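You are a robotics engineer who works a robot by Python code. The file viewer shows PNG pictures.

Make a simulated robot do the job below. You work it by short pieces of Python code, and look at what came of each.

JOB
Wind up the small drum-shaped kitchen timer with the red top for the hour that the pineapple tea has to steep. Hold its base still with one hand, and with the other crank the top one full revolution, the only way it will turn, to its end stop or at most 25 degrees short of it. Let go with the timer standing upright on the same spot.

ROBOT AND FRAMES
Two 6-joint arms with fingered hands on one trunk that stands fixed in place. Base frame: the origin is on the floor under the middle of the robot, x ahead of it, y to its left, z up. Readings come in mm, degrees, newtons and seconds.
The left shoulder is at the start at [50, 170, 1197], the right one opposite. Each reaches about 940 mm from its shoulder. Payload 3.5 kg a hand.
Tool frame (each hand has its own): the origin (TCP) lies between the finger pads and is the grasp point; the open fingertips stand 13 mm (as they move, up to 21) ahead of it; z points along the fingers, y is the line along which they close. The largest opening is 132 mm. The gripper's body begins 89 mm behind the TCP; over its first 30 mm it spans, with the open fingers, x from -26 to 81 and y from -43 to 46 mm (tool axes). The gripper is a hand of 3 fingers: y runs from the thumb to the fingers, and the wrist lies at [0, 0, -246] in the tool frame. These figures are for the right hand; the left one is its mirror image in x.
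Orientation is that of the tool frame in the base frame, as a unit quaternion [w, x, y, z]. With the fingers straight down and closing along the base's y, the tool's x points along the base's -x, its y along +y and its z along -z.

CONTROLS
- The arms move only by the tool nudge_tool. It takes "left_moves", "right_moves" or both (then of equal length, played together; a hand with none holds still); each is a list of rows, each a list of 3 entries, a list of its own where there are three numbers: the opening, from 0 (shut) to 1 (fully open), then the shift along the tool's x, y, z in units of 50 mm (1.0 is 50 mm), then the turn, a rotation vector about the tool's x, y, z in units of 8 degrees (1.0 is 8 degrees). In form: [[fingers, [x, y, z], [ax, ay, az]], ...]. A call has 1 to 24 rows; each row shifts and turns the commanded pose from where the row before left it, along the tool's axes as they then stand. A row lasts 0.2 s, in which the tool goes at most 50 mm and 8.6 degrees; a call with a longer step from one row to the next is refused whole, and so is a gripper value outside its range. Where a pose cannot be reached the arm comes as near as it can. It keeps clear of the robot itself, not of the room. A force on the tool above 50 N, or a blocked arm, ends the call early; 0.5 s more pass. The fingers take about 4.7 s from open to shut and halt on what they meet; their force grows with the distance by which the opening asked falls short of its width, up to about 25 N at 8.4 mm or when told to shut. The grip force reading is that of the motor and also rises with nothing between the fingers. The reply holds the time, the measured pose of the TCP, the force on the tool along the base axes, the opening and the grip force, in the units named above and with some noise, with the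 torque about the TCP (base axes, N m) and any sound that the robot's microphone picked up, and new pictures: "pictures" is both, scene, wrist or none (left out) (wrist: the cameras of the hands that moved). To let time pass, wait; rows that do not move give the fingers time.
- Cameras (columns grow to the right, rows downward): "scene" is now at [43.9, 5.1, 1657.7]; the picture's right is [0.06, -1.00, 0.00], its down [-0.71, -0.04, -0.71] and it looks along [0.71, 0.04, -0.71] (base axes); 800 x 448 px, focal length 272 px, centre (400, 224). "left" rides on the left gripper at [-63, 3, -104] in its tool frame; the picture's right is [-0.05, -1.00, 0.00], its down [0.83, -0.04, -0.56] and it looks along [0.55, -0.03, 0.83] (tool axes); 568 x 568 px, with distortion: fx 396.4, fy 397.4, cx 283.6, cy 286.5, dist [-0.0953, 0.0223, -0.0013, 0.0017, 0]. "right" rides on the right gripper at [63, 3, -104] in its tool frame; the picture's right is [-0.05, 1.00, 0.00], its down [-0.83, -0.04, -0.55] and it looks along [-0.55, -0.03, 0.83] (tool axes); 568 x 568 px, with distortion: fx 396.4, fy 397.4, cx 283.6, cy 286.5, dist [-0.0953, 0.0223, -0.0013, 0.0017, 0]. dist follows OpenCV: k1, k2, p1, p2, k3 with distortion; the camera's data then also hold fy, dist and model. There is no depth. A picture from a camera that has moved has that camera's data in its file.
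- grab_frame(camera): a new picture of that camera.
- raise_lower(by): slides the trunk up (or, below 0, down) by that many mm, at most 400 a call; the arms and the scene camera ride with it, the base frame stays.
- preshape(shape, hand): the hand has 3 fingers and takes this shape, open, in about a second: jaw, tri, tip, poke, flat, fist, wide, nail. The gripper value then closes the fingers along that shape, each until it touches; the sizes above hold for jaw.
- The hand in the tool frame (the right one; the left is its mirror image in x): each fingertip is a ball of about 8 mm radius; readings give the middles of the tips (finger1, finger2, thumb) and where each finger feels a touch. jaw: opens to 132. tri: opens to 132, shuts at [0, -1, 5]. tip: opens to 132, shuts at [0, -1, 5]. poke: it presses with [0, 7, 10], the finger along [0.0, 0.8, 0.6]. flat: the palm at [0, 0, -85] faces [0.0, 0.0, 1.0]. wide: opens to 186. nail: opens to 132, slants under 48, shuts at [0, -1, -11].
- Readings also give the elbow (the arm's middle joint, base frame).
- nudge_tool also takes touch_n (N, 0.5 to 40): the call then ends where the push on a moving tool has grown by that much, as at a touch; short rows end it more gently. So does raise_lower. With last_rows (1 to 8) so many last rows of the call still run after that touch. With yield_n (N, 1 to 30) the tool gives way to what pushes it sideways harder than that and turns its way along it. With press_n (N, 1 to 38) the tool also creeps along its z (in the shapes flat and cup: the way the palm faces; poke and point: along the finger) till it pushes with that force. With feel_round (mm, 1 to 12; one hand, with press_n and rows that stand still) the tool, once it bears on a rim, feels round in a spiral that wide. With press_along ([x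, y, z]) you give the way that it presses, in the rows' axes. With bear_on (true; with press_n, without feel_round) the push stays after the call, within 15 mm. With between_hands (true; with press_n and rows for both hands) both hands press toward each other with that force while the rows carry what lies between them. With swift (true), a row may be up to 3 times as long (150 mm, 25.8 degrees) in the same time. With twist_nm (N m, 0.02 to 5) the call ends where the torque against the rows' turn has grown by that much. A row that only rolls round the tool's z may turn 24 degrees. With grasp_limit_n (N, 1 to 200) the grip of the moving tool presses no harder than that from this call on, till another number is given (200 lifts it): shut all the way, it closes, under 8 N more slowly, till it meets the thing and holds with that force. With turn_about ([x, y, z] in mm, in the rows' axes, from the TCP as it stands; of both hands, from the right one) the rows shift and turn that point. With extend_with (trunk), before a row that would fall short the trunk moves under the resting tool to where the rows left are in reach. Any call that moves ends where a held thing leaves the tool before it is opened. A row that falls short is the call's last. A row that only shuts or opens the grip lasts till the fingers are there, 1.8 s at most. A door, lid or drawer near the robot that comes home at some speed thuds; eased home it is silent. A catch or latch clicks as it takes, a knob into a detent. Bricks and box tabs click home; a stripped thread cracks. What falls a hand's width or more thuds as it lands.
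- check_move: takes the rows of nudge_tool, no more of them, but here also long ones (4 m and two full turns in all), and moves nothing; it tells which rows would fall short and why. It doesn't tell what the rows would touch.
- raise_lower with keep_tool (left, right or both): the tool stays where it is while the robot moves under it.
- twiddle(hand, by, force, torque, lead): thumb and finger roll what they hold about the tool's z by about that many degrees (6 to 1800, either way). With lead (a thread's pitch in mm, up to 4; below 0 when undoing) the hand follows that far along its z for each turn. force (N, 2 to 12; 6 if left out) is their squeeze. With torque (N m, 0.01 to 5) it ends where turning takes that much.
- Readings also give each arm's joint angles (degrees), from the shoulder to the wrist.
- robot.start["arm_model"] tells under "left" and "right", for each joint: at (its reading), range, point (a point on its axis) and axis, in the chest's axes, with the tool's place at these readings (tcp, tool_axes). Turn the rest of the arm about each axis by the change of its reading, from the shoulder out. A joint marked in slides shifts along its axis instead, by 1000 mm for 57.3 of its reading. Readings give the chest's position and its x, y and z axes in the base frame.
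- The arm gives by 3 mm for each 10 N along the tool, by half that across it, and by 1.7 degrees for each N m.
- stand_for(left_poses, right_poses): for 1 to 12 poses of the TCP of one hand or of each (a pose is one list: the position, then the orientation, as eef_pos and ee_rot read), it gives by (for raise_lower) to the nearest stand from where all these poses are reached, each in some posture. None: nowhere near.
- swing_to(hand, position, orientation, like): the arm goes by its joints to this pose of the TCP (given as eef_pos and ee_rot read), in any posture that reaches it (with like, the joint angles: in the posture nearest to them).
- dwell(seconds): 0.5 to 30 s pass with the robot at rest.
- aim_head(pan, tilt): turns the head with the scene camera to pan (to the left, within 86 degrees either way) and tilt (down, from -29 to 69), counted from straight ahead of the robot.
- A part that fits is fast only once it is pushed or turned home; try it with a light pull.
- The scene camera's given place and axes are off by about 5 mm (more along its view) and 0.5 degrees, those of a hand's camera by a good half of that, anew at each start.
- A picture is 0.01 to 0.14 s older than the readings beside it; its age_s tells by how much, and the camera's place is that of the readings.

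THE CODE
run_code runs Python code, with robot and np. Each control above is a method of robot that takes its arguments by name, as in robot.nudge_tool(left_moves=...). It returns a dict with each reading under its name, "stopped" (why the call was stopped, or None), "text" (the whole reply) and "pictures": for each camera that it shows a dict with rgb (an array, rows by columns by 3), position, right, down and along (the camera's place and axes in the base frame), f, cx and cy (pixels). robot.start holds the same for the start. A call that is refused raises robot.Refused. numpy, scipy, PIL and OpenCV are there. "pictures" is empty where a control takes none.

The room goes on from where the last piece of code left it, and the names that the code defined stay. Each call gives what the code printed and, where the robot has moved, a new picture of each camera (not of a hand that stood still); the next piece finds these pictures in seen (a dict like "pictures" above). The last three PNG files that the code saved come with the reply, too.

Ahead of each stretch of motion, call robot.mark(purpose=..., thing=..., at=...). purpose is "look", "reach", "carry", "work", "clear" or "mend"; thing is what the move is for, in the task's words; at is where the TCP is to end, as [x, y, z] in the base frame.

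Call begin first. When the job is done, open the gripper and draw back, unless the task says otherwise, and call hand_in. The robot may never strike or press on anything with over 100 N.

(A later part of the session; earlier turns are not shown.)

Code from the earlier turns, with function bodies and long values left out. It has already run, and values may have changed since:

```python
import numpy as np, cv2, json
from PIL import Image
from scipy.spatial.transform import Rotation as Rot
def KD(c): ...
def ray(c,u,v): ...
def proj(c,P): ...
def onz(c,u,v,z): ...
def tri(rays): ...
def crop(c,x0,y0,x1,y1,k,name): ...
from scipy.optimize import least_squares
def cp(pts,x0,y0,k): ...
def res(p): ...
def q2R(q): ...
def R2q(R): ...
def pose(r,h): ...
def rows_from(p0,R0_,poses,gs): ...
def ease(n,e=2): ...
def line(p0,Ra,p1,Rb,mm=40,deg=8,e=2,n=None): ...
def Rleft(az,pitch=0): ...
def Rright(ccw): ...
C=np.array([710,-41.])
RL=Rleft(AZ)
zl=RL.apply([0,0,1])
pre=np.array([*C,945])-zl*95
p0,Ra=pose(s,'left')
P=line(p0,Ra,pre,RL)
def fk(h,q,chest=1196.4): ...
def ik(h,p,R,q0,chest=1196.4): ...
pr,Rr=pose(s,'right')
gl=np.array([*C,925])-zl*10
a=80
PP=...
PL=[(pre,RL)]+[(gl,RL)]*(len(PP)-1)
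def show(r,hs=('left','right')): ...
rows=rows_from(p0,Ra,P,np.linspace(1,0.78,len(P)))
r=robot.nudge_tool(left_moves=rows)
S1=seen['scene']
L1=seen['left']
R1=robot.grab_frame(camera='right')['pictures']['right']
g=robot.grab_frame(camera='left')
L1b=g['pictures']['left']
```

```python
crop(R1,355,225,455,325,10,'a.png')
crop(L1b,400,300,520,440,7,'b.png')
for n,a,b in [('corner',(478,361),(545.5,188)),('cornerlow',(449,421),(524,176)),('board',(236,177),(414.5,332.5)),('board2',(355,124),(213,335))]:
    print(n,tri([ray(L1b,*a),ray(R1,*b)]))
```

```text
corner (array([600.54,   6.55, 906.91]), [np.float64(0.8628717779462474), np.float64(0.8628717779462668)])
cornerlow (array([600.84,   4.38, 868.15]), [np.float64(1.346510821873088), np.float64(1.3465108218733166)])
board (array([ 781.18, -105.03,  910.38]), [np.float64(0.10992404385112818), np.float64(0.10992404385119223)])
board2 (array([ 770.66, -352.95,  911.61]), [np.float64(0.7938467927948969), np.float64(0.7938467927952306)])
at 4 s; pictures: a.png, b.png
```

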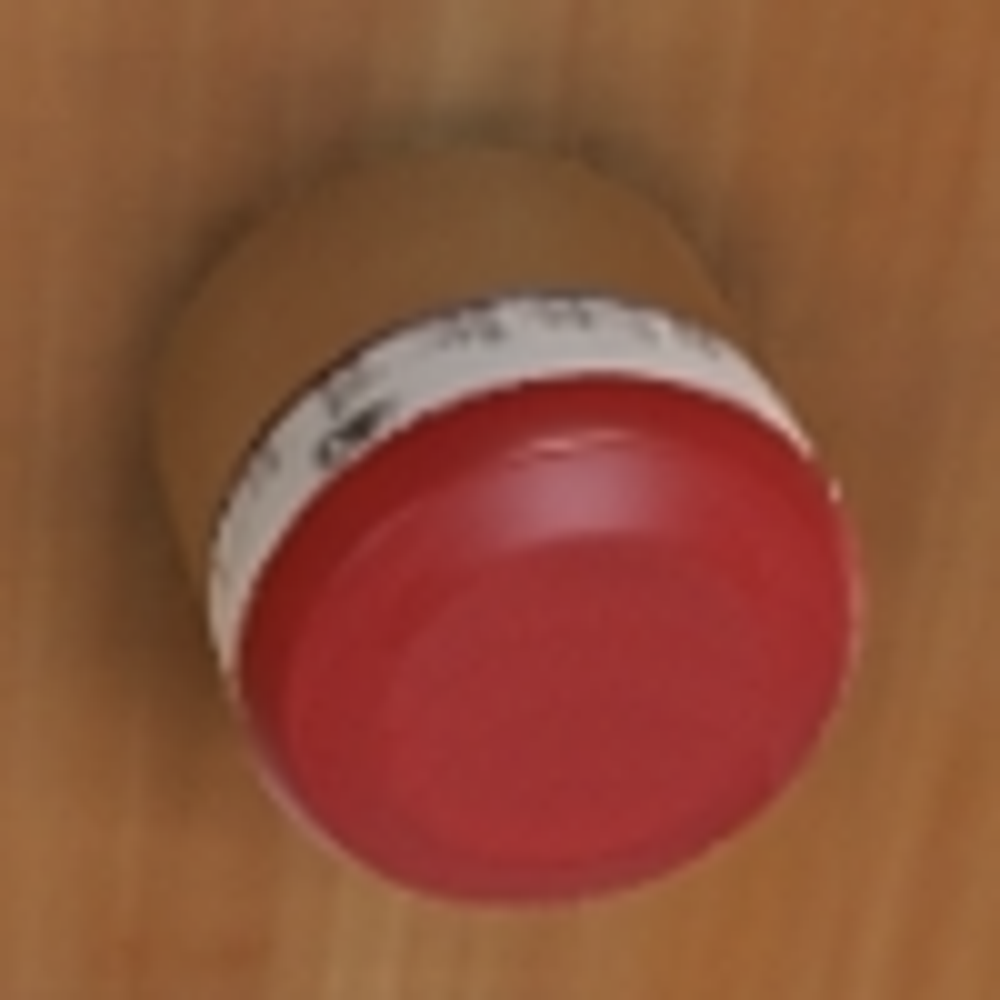

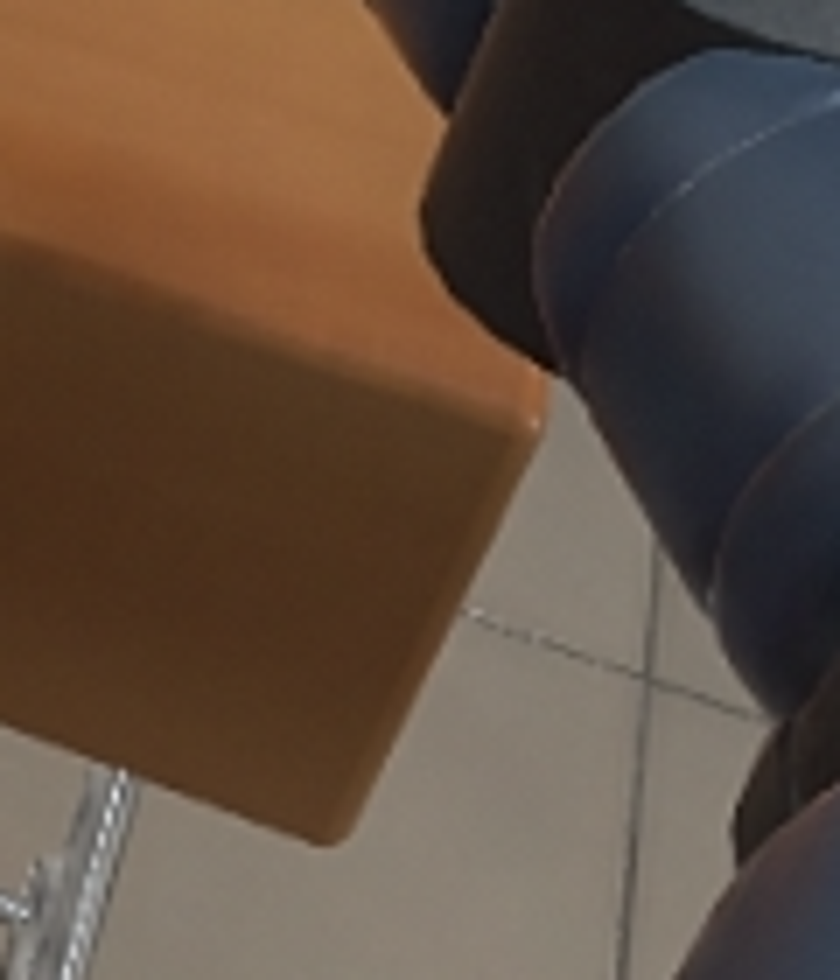

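```python
def circ(x,y,z,r,n=720):
    a=np.linspace(0,2*np.pi,n);return np.stack([x+r*np.cos(a),y+r*np.sin(a),np.full(n,z)],1)
def dpoly(uv,p):
    a,b=uv[:-1],uv[1:];d=b-a;t=np.clip(((p-a)*d).sum(1)/(d*d).sum(1),0,1);e=p-a-d*t[:,None];i=np.argmin((e*e).sum(1))
    return np.linalg.norm(e[i])*np.sign(d[i,0]*e[i,1]-d[i,1]*e[i,0])
obs=[(L1b,'bot',cp([(200,895),(400,958),(600,975),(720,950)],320,90,8)),
(L1b,'seam',cp([(170,472),(300,530),(500,570),(700,586),(850,565)],320,90,8)),
(L1b,'wb',cp([(170,447),(300,503),(500,545),(700,560),(850,543)],320,90,8)),
(L1b,'rw',cp([(200,268),(300,311),(500,352),(700,372),(850,366)],320,90,8)),
(L1b,'sh',cp([(560,252),(700,260),(850,252)],320,90,8)),
(L1b,'top',cp([(450,86),(600,96),(750,124),(600,170),(450,143)],320,90,8)),
(L1b,'side',cp([(165,320),(140,520),(120,680),(918,400),(868,580),(825,770)],320,90,8)),
(R1,'bot',cp([(190,305),(300,195),(470,148),(620,185)],355,225,10)),
(R1,'wb',cp([(225,530),(330,380),(520,298),(680,320)],355,225,10)),
(R1,'rw',cp([(245,620),(330,480),(450,402),(600,372),(760,412)],355,225,10)),
(R1,'sh',cp([(550,445),(610,435),(520,910),(400,885),(700,858),(810,745),(290,680)],355,225,10)),
(R1,'top',cp([(560,540),(640,535),(385,710)],355,225,10)),
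(R1,'side',cp([(215,660),(820,465),(165,480)],355,225,10))]
def res(p,obs):
    x,y,r,zb,zs,zw,zr,zh,rh,zt,rt=p;out=[]
    M={'bot':(zb+1,r-1),'seam':(zs,r),'wb':(zw,r),'rw':(zr,r),'sh':(zh,rh),'top':(zt,rt)}
    for c,n,pts in obs:
        if n=='side':
            for u,v in pts:
                o,d=ray(c,u,v);h=d[:2]/np.linalg.norm(d[:2]);w=np.array([x,y])-o[:2]
                out.append((abs(w[0]*h[1]-w[1]*h[0])-r)*c['f']/np.linalg.norm([x,y,940]-o))
        else:
            uv=proj(c,circ(x,y,*M[n],n=240));out+=[dpoly(uv,np.array(q)) for q in pts]
    return out
f=least_squares(res,[690,-135,31,907,940,942,955,963,29,968,20],args=(obs,));print(f.x,np.array(f.fun));TM=f.x.copy()
def overlay(c,T,x0,y0,x1,y1,k,name,extra=()):
    im=np.array(Image.fromarray(c['rgb'][y0:y1,x0:x1]).resize(((x1-x0)*k,(y1-y0)*k),Image.BICUBIC))
    x,y,r,zb,zs,zw,zr,zh,rh,zt,rt=T
    for z,rr in [(zb+1,r-1),(zs,r),(zr,r),(zh,rh),(zt,rt)]:
        uv=(proj(c,circ(x,y,z,rr,90))+.5-[x0,y0])*k
        cv2.polylines(im,[uv.round().astype(np.int32)],True,(0,255,0),1)
    for P_ in extra:
        uv=(proj(c,P_)[0]+.5-[x0,y0])*k;cv2.circle(im,tuple(int(a) for a in uv),int(8*k*c['f']/np.linalg.norm(P_-c['position'])),(255,255,0),1)
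    Image.fromarray(im).save(name)
overlay(L1b,TM,320,90,450,220,7,'a.png');overlay(S1,TM,432,220,472,260,18,'b.png')
def tips(r,h):
    p,R=pose(r,h);return p+R.apply(r[h+'_fingertips'])
overlay(L1b,TM,0,0,568,568,2,'c.png',tips(r,'left'))
```

```text
[ 682.32 -136.46   31.02  908.    941.69  943.61  957.82  964.98   27.62  969.6    20.06] [ 0.21  0.03  0.17 -0.59  0.32  0.09 -0.24  0.02 -0.15  0.41 -0.09 -0.17 -0.15 -0.16 -0.23  0.09 -0.01  0.03 -0.38  0.29 -0.27 -1.09 -0.28 -0.09
 -0.17 -0.11 -0.65  0.21  0.23  0.24 -0.27 -0.97 -0.61  0.19  0.19 -0.12  0.15 -0.35  0.18  0.6   0.2   0.03  0.37  0.49  0.34  0.25  0.74  1.06
 -0.02 -0.13 -0.24 -0.86 -0.01  0.69  0.61 -0.79  0.38 -0.08 -0.58]
at 4 s; pictures: a.png, b.png, c.png
```

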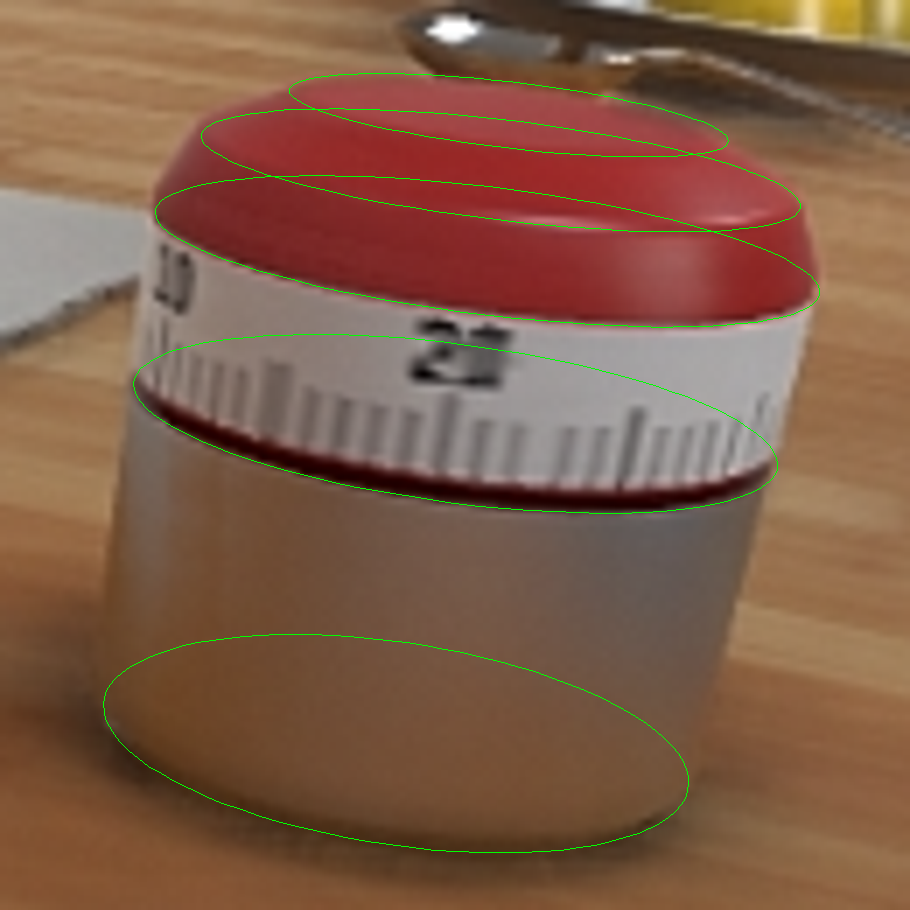

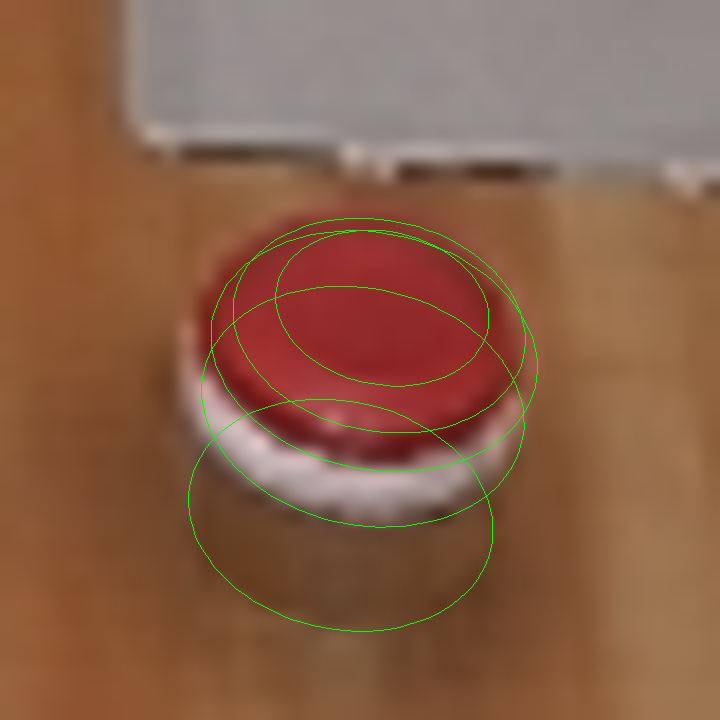

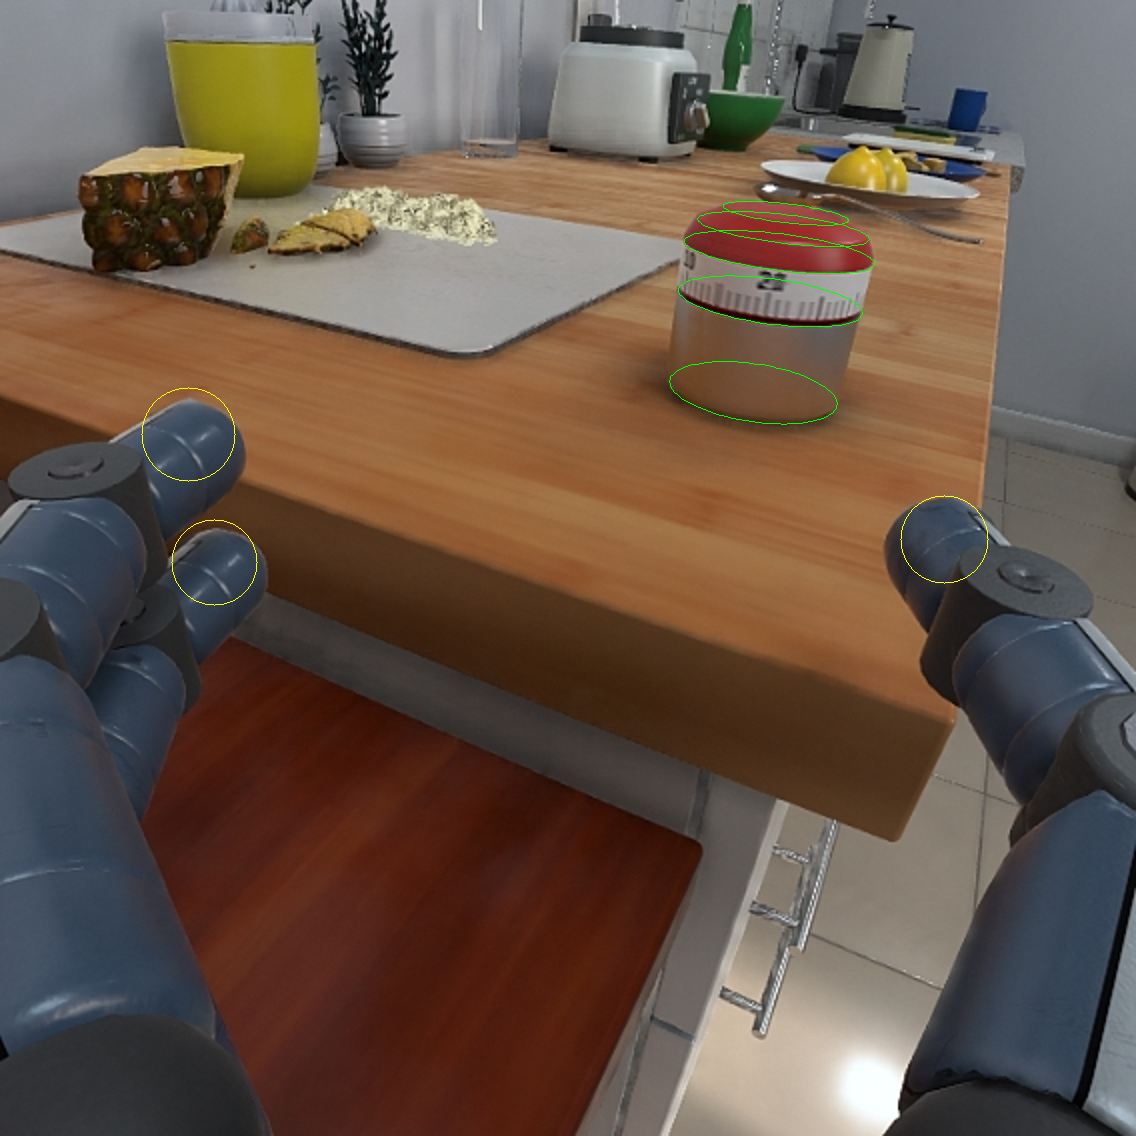

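```python
crop(S1,300,205,430,300,9,'a.png')
crop(L1b,0,180,190,420,5,'b.png')
crop(L1b,418,230,568,450,5,'c.png')
def toolcam(c,r,h):
    p,R=pose(r,h);d=dict(c);d['position']=R.inv().apply(c['position']-p)
    for k in('right','down','along'): d[k]=R.inv().apply(c[k])
    return d
Lt=toolcam(L1b,r,'left');print(Lt['position'],Lt['along'])
o1,d1=ray(Lt,38,233);o2,d2=ray(Lt,63,307)
print(tri([(o1,d1),(o2-[24,0,0],d2)]))
for x in (-8,-10,-12):
    o,d=ray(Lt,512,288);print(o+d*(x-o[0])/d[0]); print(o1+d1*(x-12-o1[0])/d1[0])
```

```text
[ -62.85    3.74 -105.66] [ 0.55 -0.03  0.83]
(array([-16.36,  64.97, -15.8 ]), [np.float64(0.2325294593232725), np.float64(0.2325294593232749)])
[ -8.   -60.66 -19.54]
[-20.    60.34 -22.97]
[-10.   -58.32 -22.68]
[-22.    57.7  -26.83]
[-12.   -55.97 -25.82]
[-24.    55.06 -30.69]
at 4 s; pictures: a.png, b.png, c.png
```

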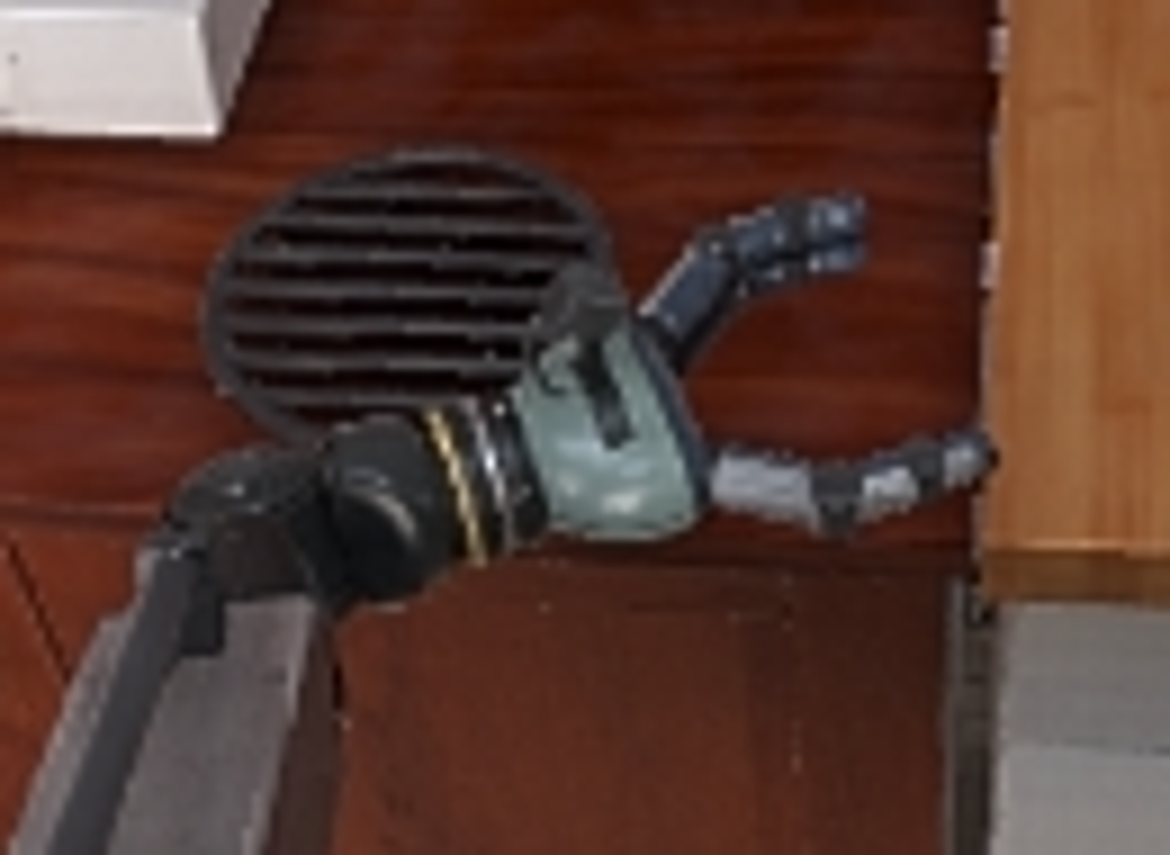

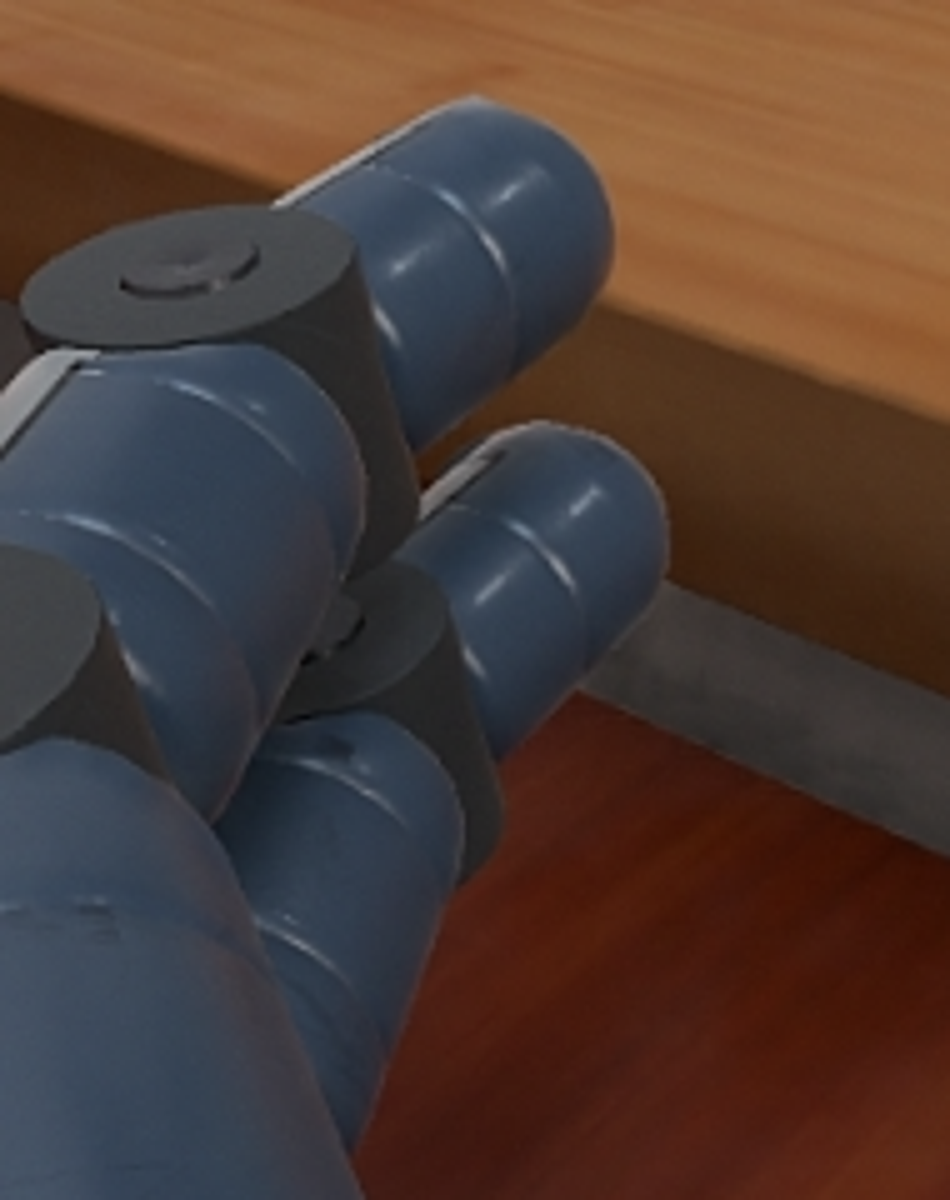

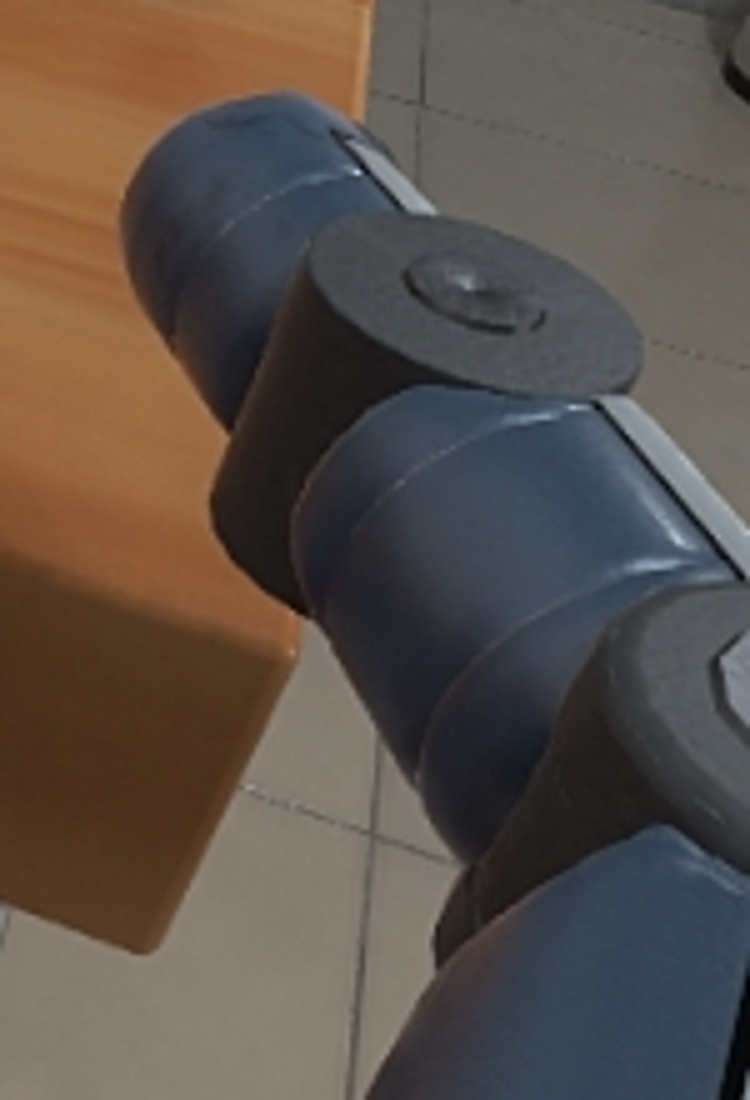

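```python
C=TM[:2].copy();AZ=48;PI=8
RL=Rleft(AZ,PI);zl=RL.apply([0,0,1]);zh=np.array([*zl[:2],0])/np.linalg.norm(zl[:2])
gl=np.array([*C,935.5])-zh*3
p0,Ra=pose(r,'left');pr,Rr=pose(r,'right')
n=14;T=ease(n,2);ctrl=gl-zh*95+[0,0,8];rv=(Ra.inv()*RL).as_rotvec()
PL=[((1-t)**2*p0+2*t*(1-t)*ctrl+t*t*gl,Ra*Rot.from_rotvec(rv*min(1,t/0.7))) for t in T]
hov=np.array([*C,1025.])
PR=line(pr,Rr,hov,Rright(80),n=n)
for (p,R) in PL:
    tp=p+R.apply(r['left_fingertips']);print(p,np.linalg.norm(tp[:,:2]-C,axis=1)-39,tp[:,2].min()-8-908,(p+R.apply([28,0,-85]))[2]-908,(p+R.apply([35,0,-140])))
lm=rows_from(p0,Ra,PL,[.78]*10+[.75,.72,.69,.66]);rm=rows_from(pr,Rr,PR,np.linspace(1,.66,n))
print(robot.check_move(left_moves=lm,right_moves=rm)['text'])
```

```text
[664.2   37.1  945.76] [161.08 161.72 119.57] 17.706959227246216 10.826344197481603 [598.86 161.4  912.51]
[659.33  25.48 945.46] [149.72 150.54 110.37] 17.30823281810717 11.423792088377127 [591.25 148.69 913.69]
[653.34   8.46 944.94] [133.38 134.48  97.43] 16.672169659826068 12.262659773685982 [581.21 129.91 915.4 ]
[648.93  -8.06 944.35] [117.82 119.18  85.42] 15.990663459304983 13.031307424714214 [572.83 111.47 917.04]
[646.1  -24.09 943.68] [102.96 104.6   74.25] 15.263819295184362 13.728089866012624 [566.11  93.38 918.62]
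[644.84 -39.61 942.93] [88.78 90.67 63.84] 14.491703093073511 14.35135478599409 [561.05  75.65 920.11]
[645.17 -54.62 942.1 ] [75.24 77.36 54.14] 13.67434154598493 14.899444731183394 [557.67  58.27 921.54]
[647.08 -69.14 941.19] [62.4  64.7  45.18] 12.811722082113306 15.370699106666734 [555.95  41.24 922.88]
[650.57 -83.16 940.21] [50.4  52.8  37.08] 11.90379288001293 15.76345618033929 [555.92  24.58 924.14]
[655.63 -96.68 939.15] [38.93 41.17 30.89] 10.881915401019342 15.252207656841506 [559.61   9.97 923.97]
[ 662.28 -109.7   938.01] [29.09 30.92 26.35] 9.743026512130427 14.113318767952705 [566.25  -3.05 922.84]
[ 670.5  -122.22  936.79] [22.58 23.74 23.26] 8.52635984546373 12.896652101285895 [574.48 -15.57 921.62]
[ 676.86 -130.28  935.94] [20.8  21.39 22.3 ] 7.672038857809412 12.04233111363169 [580.84 -23.63 920.76]
[ 680.31 -134.23  935.5 ] [20.82 21.1  22.2 ] 7.231915401019251 11.602207656841529 [584.28 -27.58 920.32]
every row is in reach
left fingertips at the last pose, as now bent (base frame): [[728.0, -99.0, 948.0], [726.0, -96.0, 924.0], [636.0, -178.0, 936.0]]
right fingertips at the last pose, as now bent (base frame): [[607.0, -134.0, 1022.0], [611.0, -111.0, 1022.0], [756.0, -148.0, 1023.0]]
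at 4 s; pictures: scene
```

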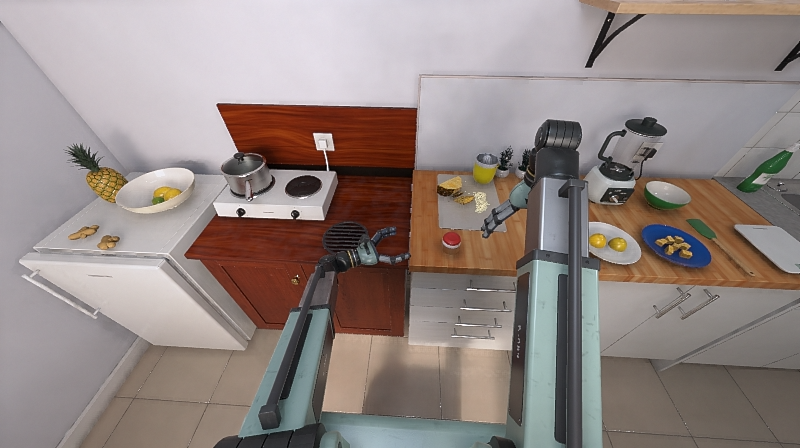

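```python
robot.mark(purpose='reach',thing="kitchen timer's base",at=[*gl[:2],929.])
r=robot.nudge_tool(left_moves=lm,right_moves=rm)
show(r)
```

```text
t 8.5 stopped None
  left_eef_pos [678.5, -133.3, 937.2]
  left_ee_rot [0.601, 0.309, 0.686, -0.268]
  left_contact_force [-0.3, -0.2, -1.2]
  left_ft_torque [0.0, 0.04, 0.02]
  left_opening 86.3
  left_gripper_force 0.1
  left_shape jaw
  left_fingertips [[-12.0, 50.6, 7.1], [11.7, 51.0, 5.9], [0.6, -52.5, 4.2]]
  left_joint angles [-14.6, 64.8, 0.0, 6.4, 112.8, -36.6, -32.9]
  left_elbow [427.9, 69.0, 1012.7]
  right_eef_pos [681.3, -135.2, 1024.8]
  right_ee_rot [-0.002, -0.643, 0.766, 0.001]
  right_contact_force [0.0, -0.4, -0.1]
  right_ft_torque [0.03, -0.01, 0.02]
  right_opening 87.2
  right_gripper_force 0.0
  right_shape jaw
  right_fingertips [[12.4, 52.1, 5.4], [-12.2, 52.2, 4.6], [-0.3, -53.4, 3.5]]
  right_joint angles [-3.1, 96.9, 0.0, 12.4, -0.1, -97.0, -167.0]
  right_elbow [585.0, -140.1, 1264.4]
  left joints allow a turn about the tool's z of [140.0, -200.0]
  right joints allow a turn about the tool's z of [340.0, 0.0]
  trunk travel left (down, up) [-682.0, 28.0]
  chest position [0.2, -0.2, 1196.4]
at 9 s; pictures: scene, right, left
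```

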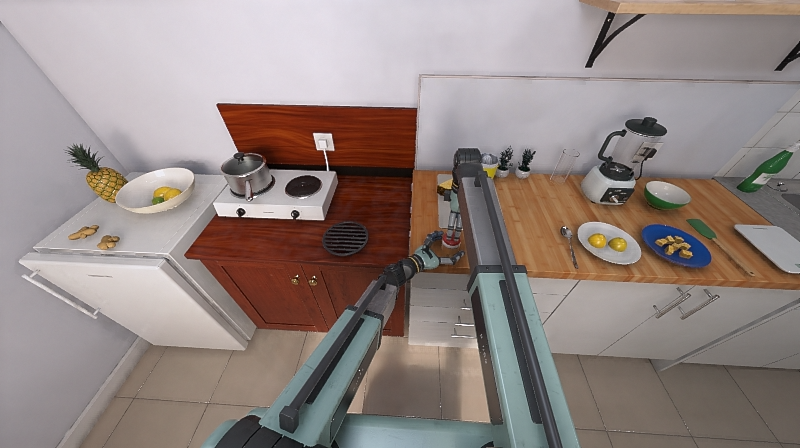

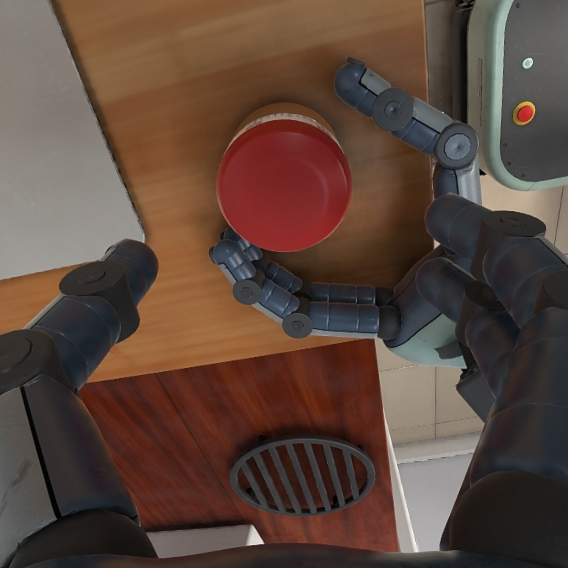

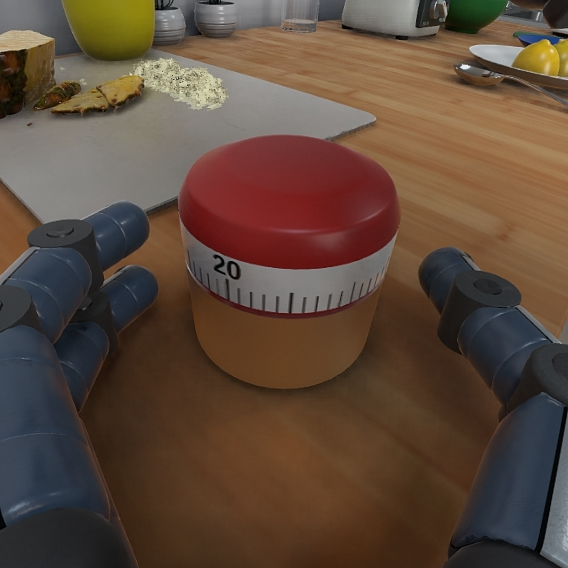

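```python
L2=seen['left'];R2=seen['right'];r2=r
overlay(L2,TM,90,110,490,410,3,'a.png',tips(r,'left'))
overlay(R2,TM,190,40,490,350,4,'b.png',np.r_[tips(r,'left'),tips(r,'right')])
crop(L2,165,120,415,400,4,'c.png')
print(tips(r,'left'),L2['position'],R2['position'])
print(fk('left',r['left_joint angles'])[0],fk('right',r['right_joint angles'])[0])
```

```text
[[ 722.   -106.12  948.34]
 [ 719.47 -102.55  925.01]
 [ 642.01 -171.26  935.85]] [ 618.   -60.7 1014.3] [ 667.6 -197.8 1130.7]
[ 677.85 -133.45  938.26] [ 680.44 -136.3  1027.26]
at 9 s; pictures: a.png, b.png, c.png
```

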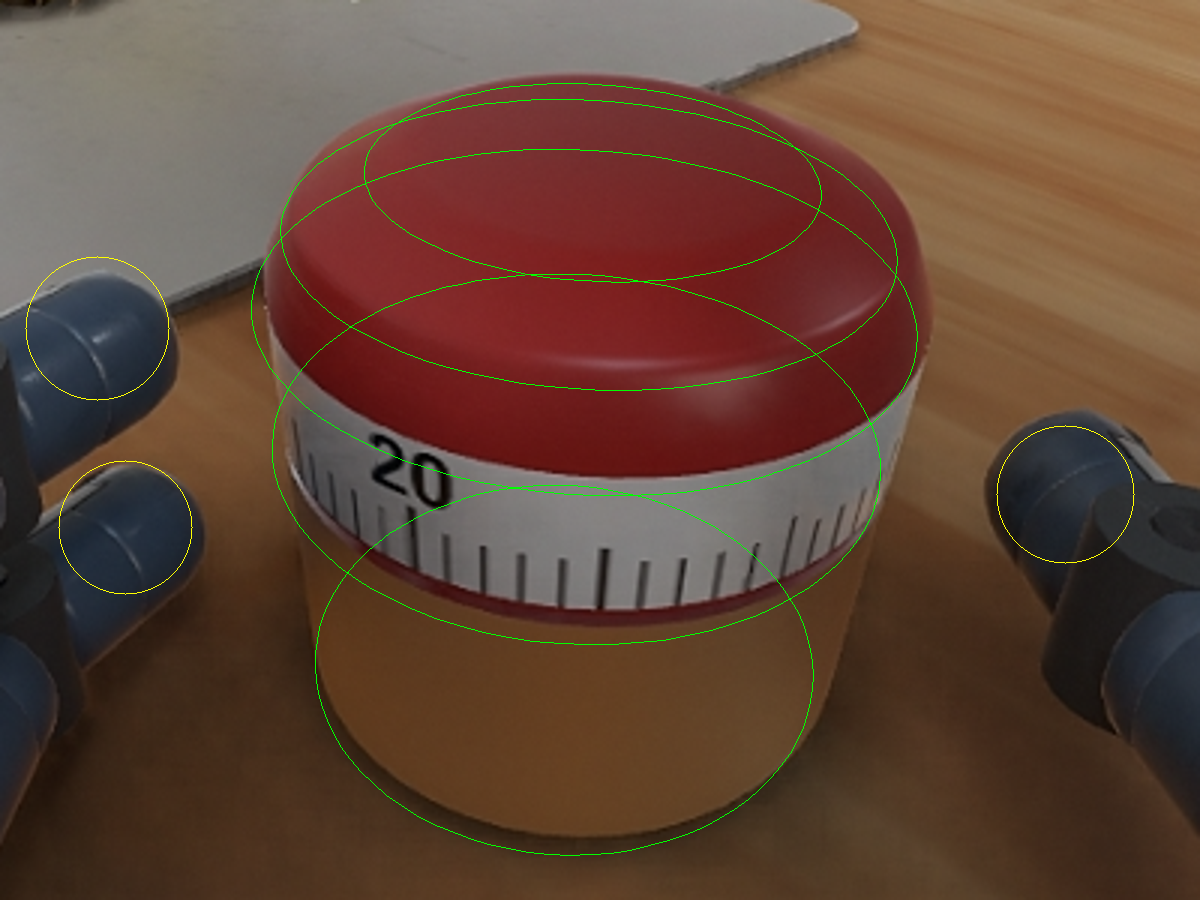

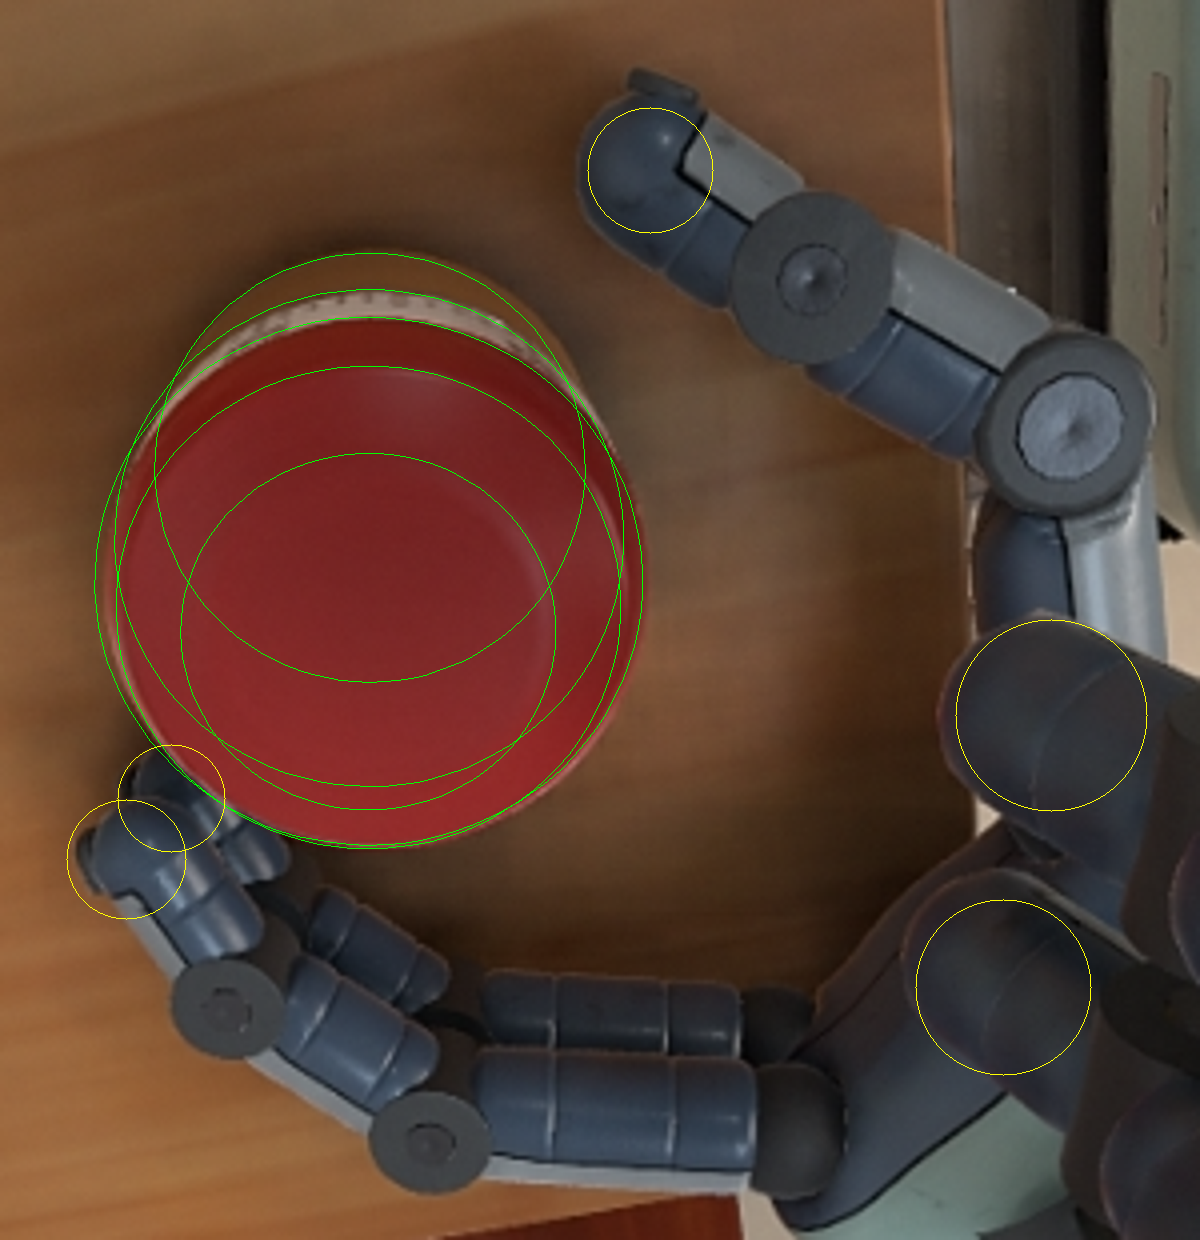

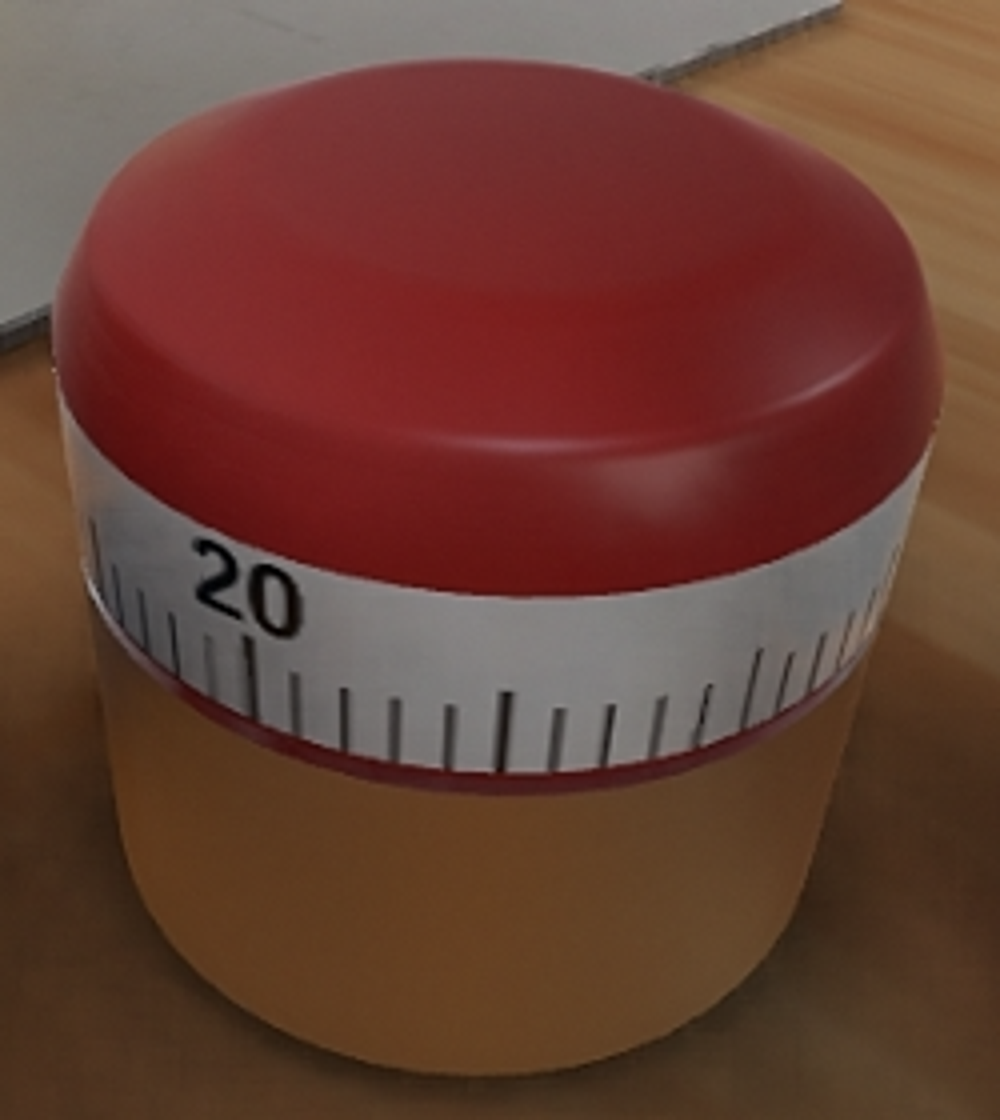

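```python
obs2=[(L2,'bot',cp([(160,900),(300,1025),(480,1077),(650,1045),(780,925)],165,120,4)),
(L2,'seam',cp([(170,697),(300,762),(500,795),(700,768),(820,708)],165,120,4)),
(L2,'wb',cp([(170,672),(300,740),(500,772),(700,747),(820,688)],165,120,4)),
(L2,'rw',cp([(100,455),(300,562),(540,597),(760,562),(900,478)],165,120,4)),
(L2,'sh',cp([(540,447),(700,432),(830,382),(150,152),(850,192)],165,120,4)),
(L2,'top',cp([(480,58),(350,70),(620,73),(520,295)],165,120,4)),
(L2,'side',cp([(70,480),(105,720),(912,530),(845,730)],165,120,4)),
(R2,'bot',cp([(375,247),(260,278),(500,280)],190,40,4)),
(R2,'wb',cp([(375,291),(240,330),(500,322)],190,40,4)),
(R2,'rw',cp([(375,317),(103,585),(649,580),(200,375),(560,385),(570,775),(165,755)],190,40,4))]
f=least_squares(res,TM,args=(obs2,));print(f.x,np.array(f.fun));TM2=f.x.copy()
f=least_squares(res,TM,args=(obs2+obs,));print(f.x)
def oncyl(c,u,v,T):
    o,d=ray(c,u,v);w=o[:2]-T[:2];a=d[:2]@d[:2];b=w@d[:2];t=(-b-np.sqrt(b*b-a*(w@w-T[2]**2)))/a;P_=o+t*d
    return np.degrees(np.arctan2(P_[1]-T[1],P_[0]-T[0])),P_[2]
for q in cp([(255,715),(502,765),(745,720)],165,120,4): print(oncyl(L2,*q,TM2))
pL,RLm=pose(r,'left')
Rt=toolcam(R2,r,'left')
for q,x in zip(cp([(226,1012),(430,1143),(812,278),(1072,427)],190,40,4),(-21,-22,-10,-12)):
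    o,d=ray(Rt,*q);print(o+d*(x-o[0])/d[0])
print('timer in left tool',RLm.inv().apply(np.array([*TM2[:2],936])-pL))
for i in range(4):
    g=robot.grab_frame(camera='left');print(g['pictures']['left']['position'])
```

```text
[ 681.36 -137.15   30.76  911.42  943.59  945.67  959.67  966.77   26.67  971.38   18.46] [-2.04 -2.34  0.95  1.47  0.19  0.59 -0.05 -0.52 -0.21  0.54 -0.02  0.33 -0.32  0.02  0.23  0.65  0.35  0.67 -0.25 -1.11  0.49  0.2  -0.79  1.14
 -0.92 -0.23  0.1   0.12 -0.01 -0.19 -0.41  0.79 -1.62  1.17  1.5   2.25 -0.35 -0.57 -0.26 -0.76 -0.62 -0.26  0.03 -0.48  1.75  0.86]
[ 682.05 -137.72   30.55  908.61  941.98  944.08  958.41  966.07   26.99  970.59   19.05]
(np.float64(103.34501651155966), np.float64(946.2000670150863))
(np.float64(133.23957546317226), np.float64(946.3851783700438))
(np.float64(163.52965682990705), np.float64(946.6651576677839))
[-21.    56.05 -14.42]
[-22.    54.85 -46.95]
[-10.   -54.59 -16.02]
[-12.   -60.42 -48.58]
timer in left tool [ 0.55 -0.43  4.89]
[ 618.   -60.7 1014.3]
[ 618.   -60.7 1014.3]
[ 618.   -60.7 1014.3]
[ 618.   -60.7 1014.3]
at 9 s; pictures: none, as the robot has not moved
```

```python
dn=RL.inv().apply([0,0,-1.])
steps=[1.5,1.5,1,.7]+[.6]*8
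r=robot.nudge_tool(left_moves=[[.66,(dn*d/50).tolist(),[0,0,0]] for d in steps],touch_n=2)
show(r,('left',));print(tips(r,'left'))
```

```text
t 11.7 stopped stopped in row 12 (left hand): the force on the tool changed by as much as was asked; the commanded pose now lies on the row's line, as far along as the tool got
  left_eef_pos [679.1, -134.8, 928.3]
  left_ee_rot [0.602, 0.309, 0.686, -0.267]
  left_contact_force [0.3, 0.4, 1.1]
  left_ft_torque [0.06, -0.07, -0.01]
  left_opening 86.3
  left_gripper_force 0.2
  left_shape jaw
  left_fingertips [[-12.0, 50.6, 7.1], [12.4, 51.0, 5.4], [0.6, -52.5, 4.2]]
  left_touch [None, [17.9, 50.8, 5.8], None]
  left_joint angles [-14.7, 64.0, 0.0, 6.7, 113.8, -36.9, -34.3]
  left_elbow [429.8, 71.0, 1003.2]
  left joints allow a turn about the tool's z of [130.0, -200.0]
  trunk travel left (down, up) [-682.0, 28.0]
  chest position [0.1, -0.1, 1196.4]
  stopped in row 12 (left hand) the force on the tool changed by as much as was asked; the commanded pose now lies on the row's line, as far along as the tool got
[[ 722.53 -107.55  939.54]
 [ 719.65 -103.53  915.59]
 [ 642.68 -172.83  926.85]]
at 12 s; pictures: scene, left
```

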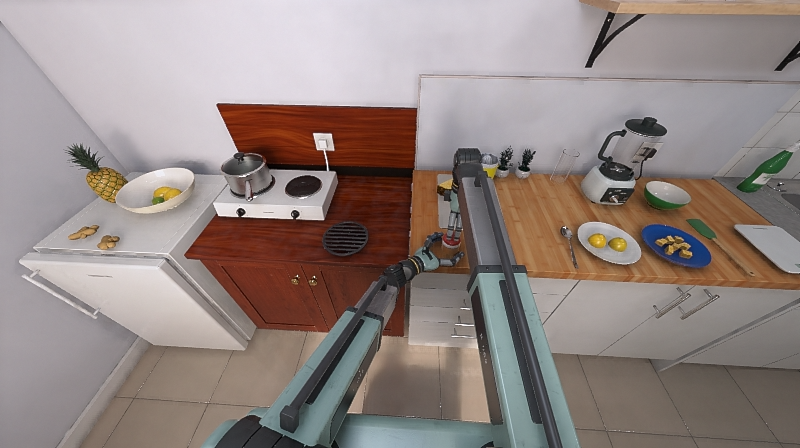

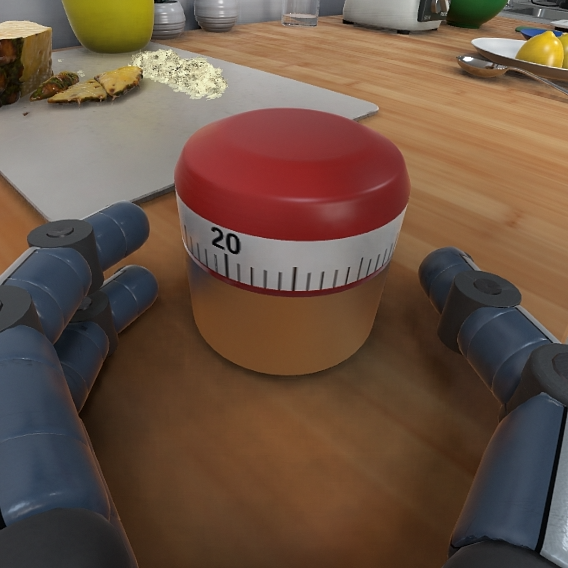

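```python
r=robot.nudge_tool(left_moves=[[.62,(-dn*0.8/50).tolist(),[0,0,0]],[0,[0,0,0],[0,0,0]],[0,[0,0,0],[0,0,0]],[0,[0,0,0],[0,0,0]]],grasp_limit_n=16)
show(r);print(tips(r,'left'))
R3=robot.grab_frame(camera='right')['pictures']['right']
overlay(R3,TM2,190,40,490,350,3,'b.png',tips(r,'left'))
```

```text
t 13.1 stopped None
  left_eef_pos [678.8, -134.6, 928.7]
  left_ee_rot [0.602, 0.309, 0.686, -0.268]
  left_contact_force [0.5, 0.6, -0.8]
  left_mean force [0.22, 0.4, 0.53]
  left_ft_torque [0.02, -0.01, 0.02]
  left_opening 56.2
  left_gripper_force 16.0
  left_shape jaw
  left_fingertips [[-11.9, 38.6, 5.2], [12.2, 38.2, 5.1], [0.2, -34.8, 4.1]]
  left_touch [[-11.9, 32.9, 4.7], [11.9, 33.6, 5.9], [0.5, -29.5, 3.7]]
  left_joint angles [-14.6, 64.1, 0.0, 6.7, 113.7, -36.9, -34.1]
  left_elbow [429.1, 70.4, 1006.3]
  right_eef_pos [681.2, -135.2, 1024.8]
  right_ee_rot [-0.002, -0.643, 0.766, 0.001]
  right_contact_force [-0.7, 0.0, -1.2]
  right_mean force [0.0, -0.31, 0.25]
  right_ft_torque [-0.06, 0.02, -0.01]
  right_opening 87.2
  right_gripper_force 0.1
  right_shape jaw
  right_fingertips [[12.4, 52.1, 5.4], [-12.2, 52.2, 4.6], [-0.3, -53.4, 3.5]]
  right_joint angles [-3.1, 96.9, 0.0, 12.4, -0.1, -97.0, -167.0]
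  right_elbow [585.0, -140.1, 1264.4]
  left joints allow a turn about the tool's z of [140.0, -200.0]
  trunk travel left (down, up) [-682.0, 28.0]
  chest position [0.2, -0.1, 1196.4]
[[ 712.05 -113.96  939.98]
 [ 709.65 -111.71  916.1 ]
 [ 655.52 -160.77  927.81]]
at 13 s; pictures: scene, left, b.png
```

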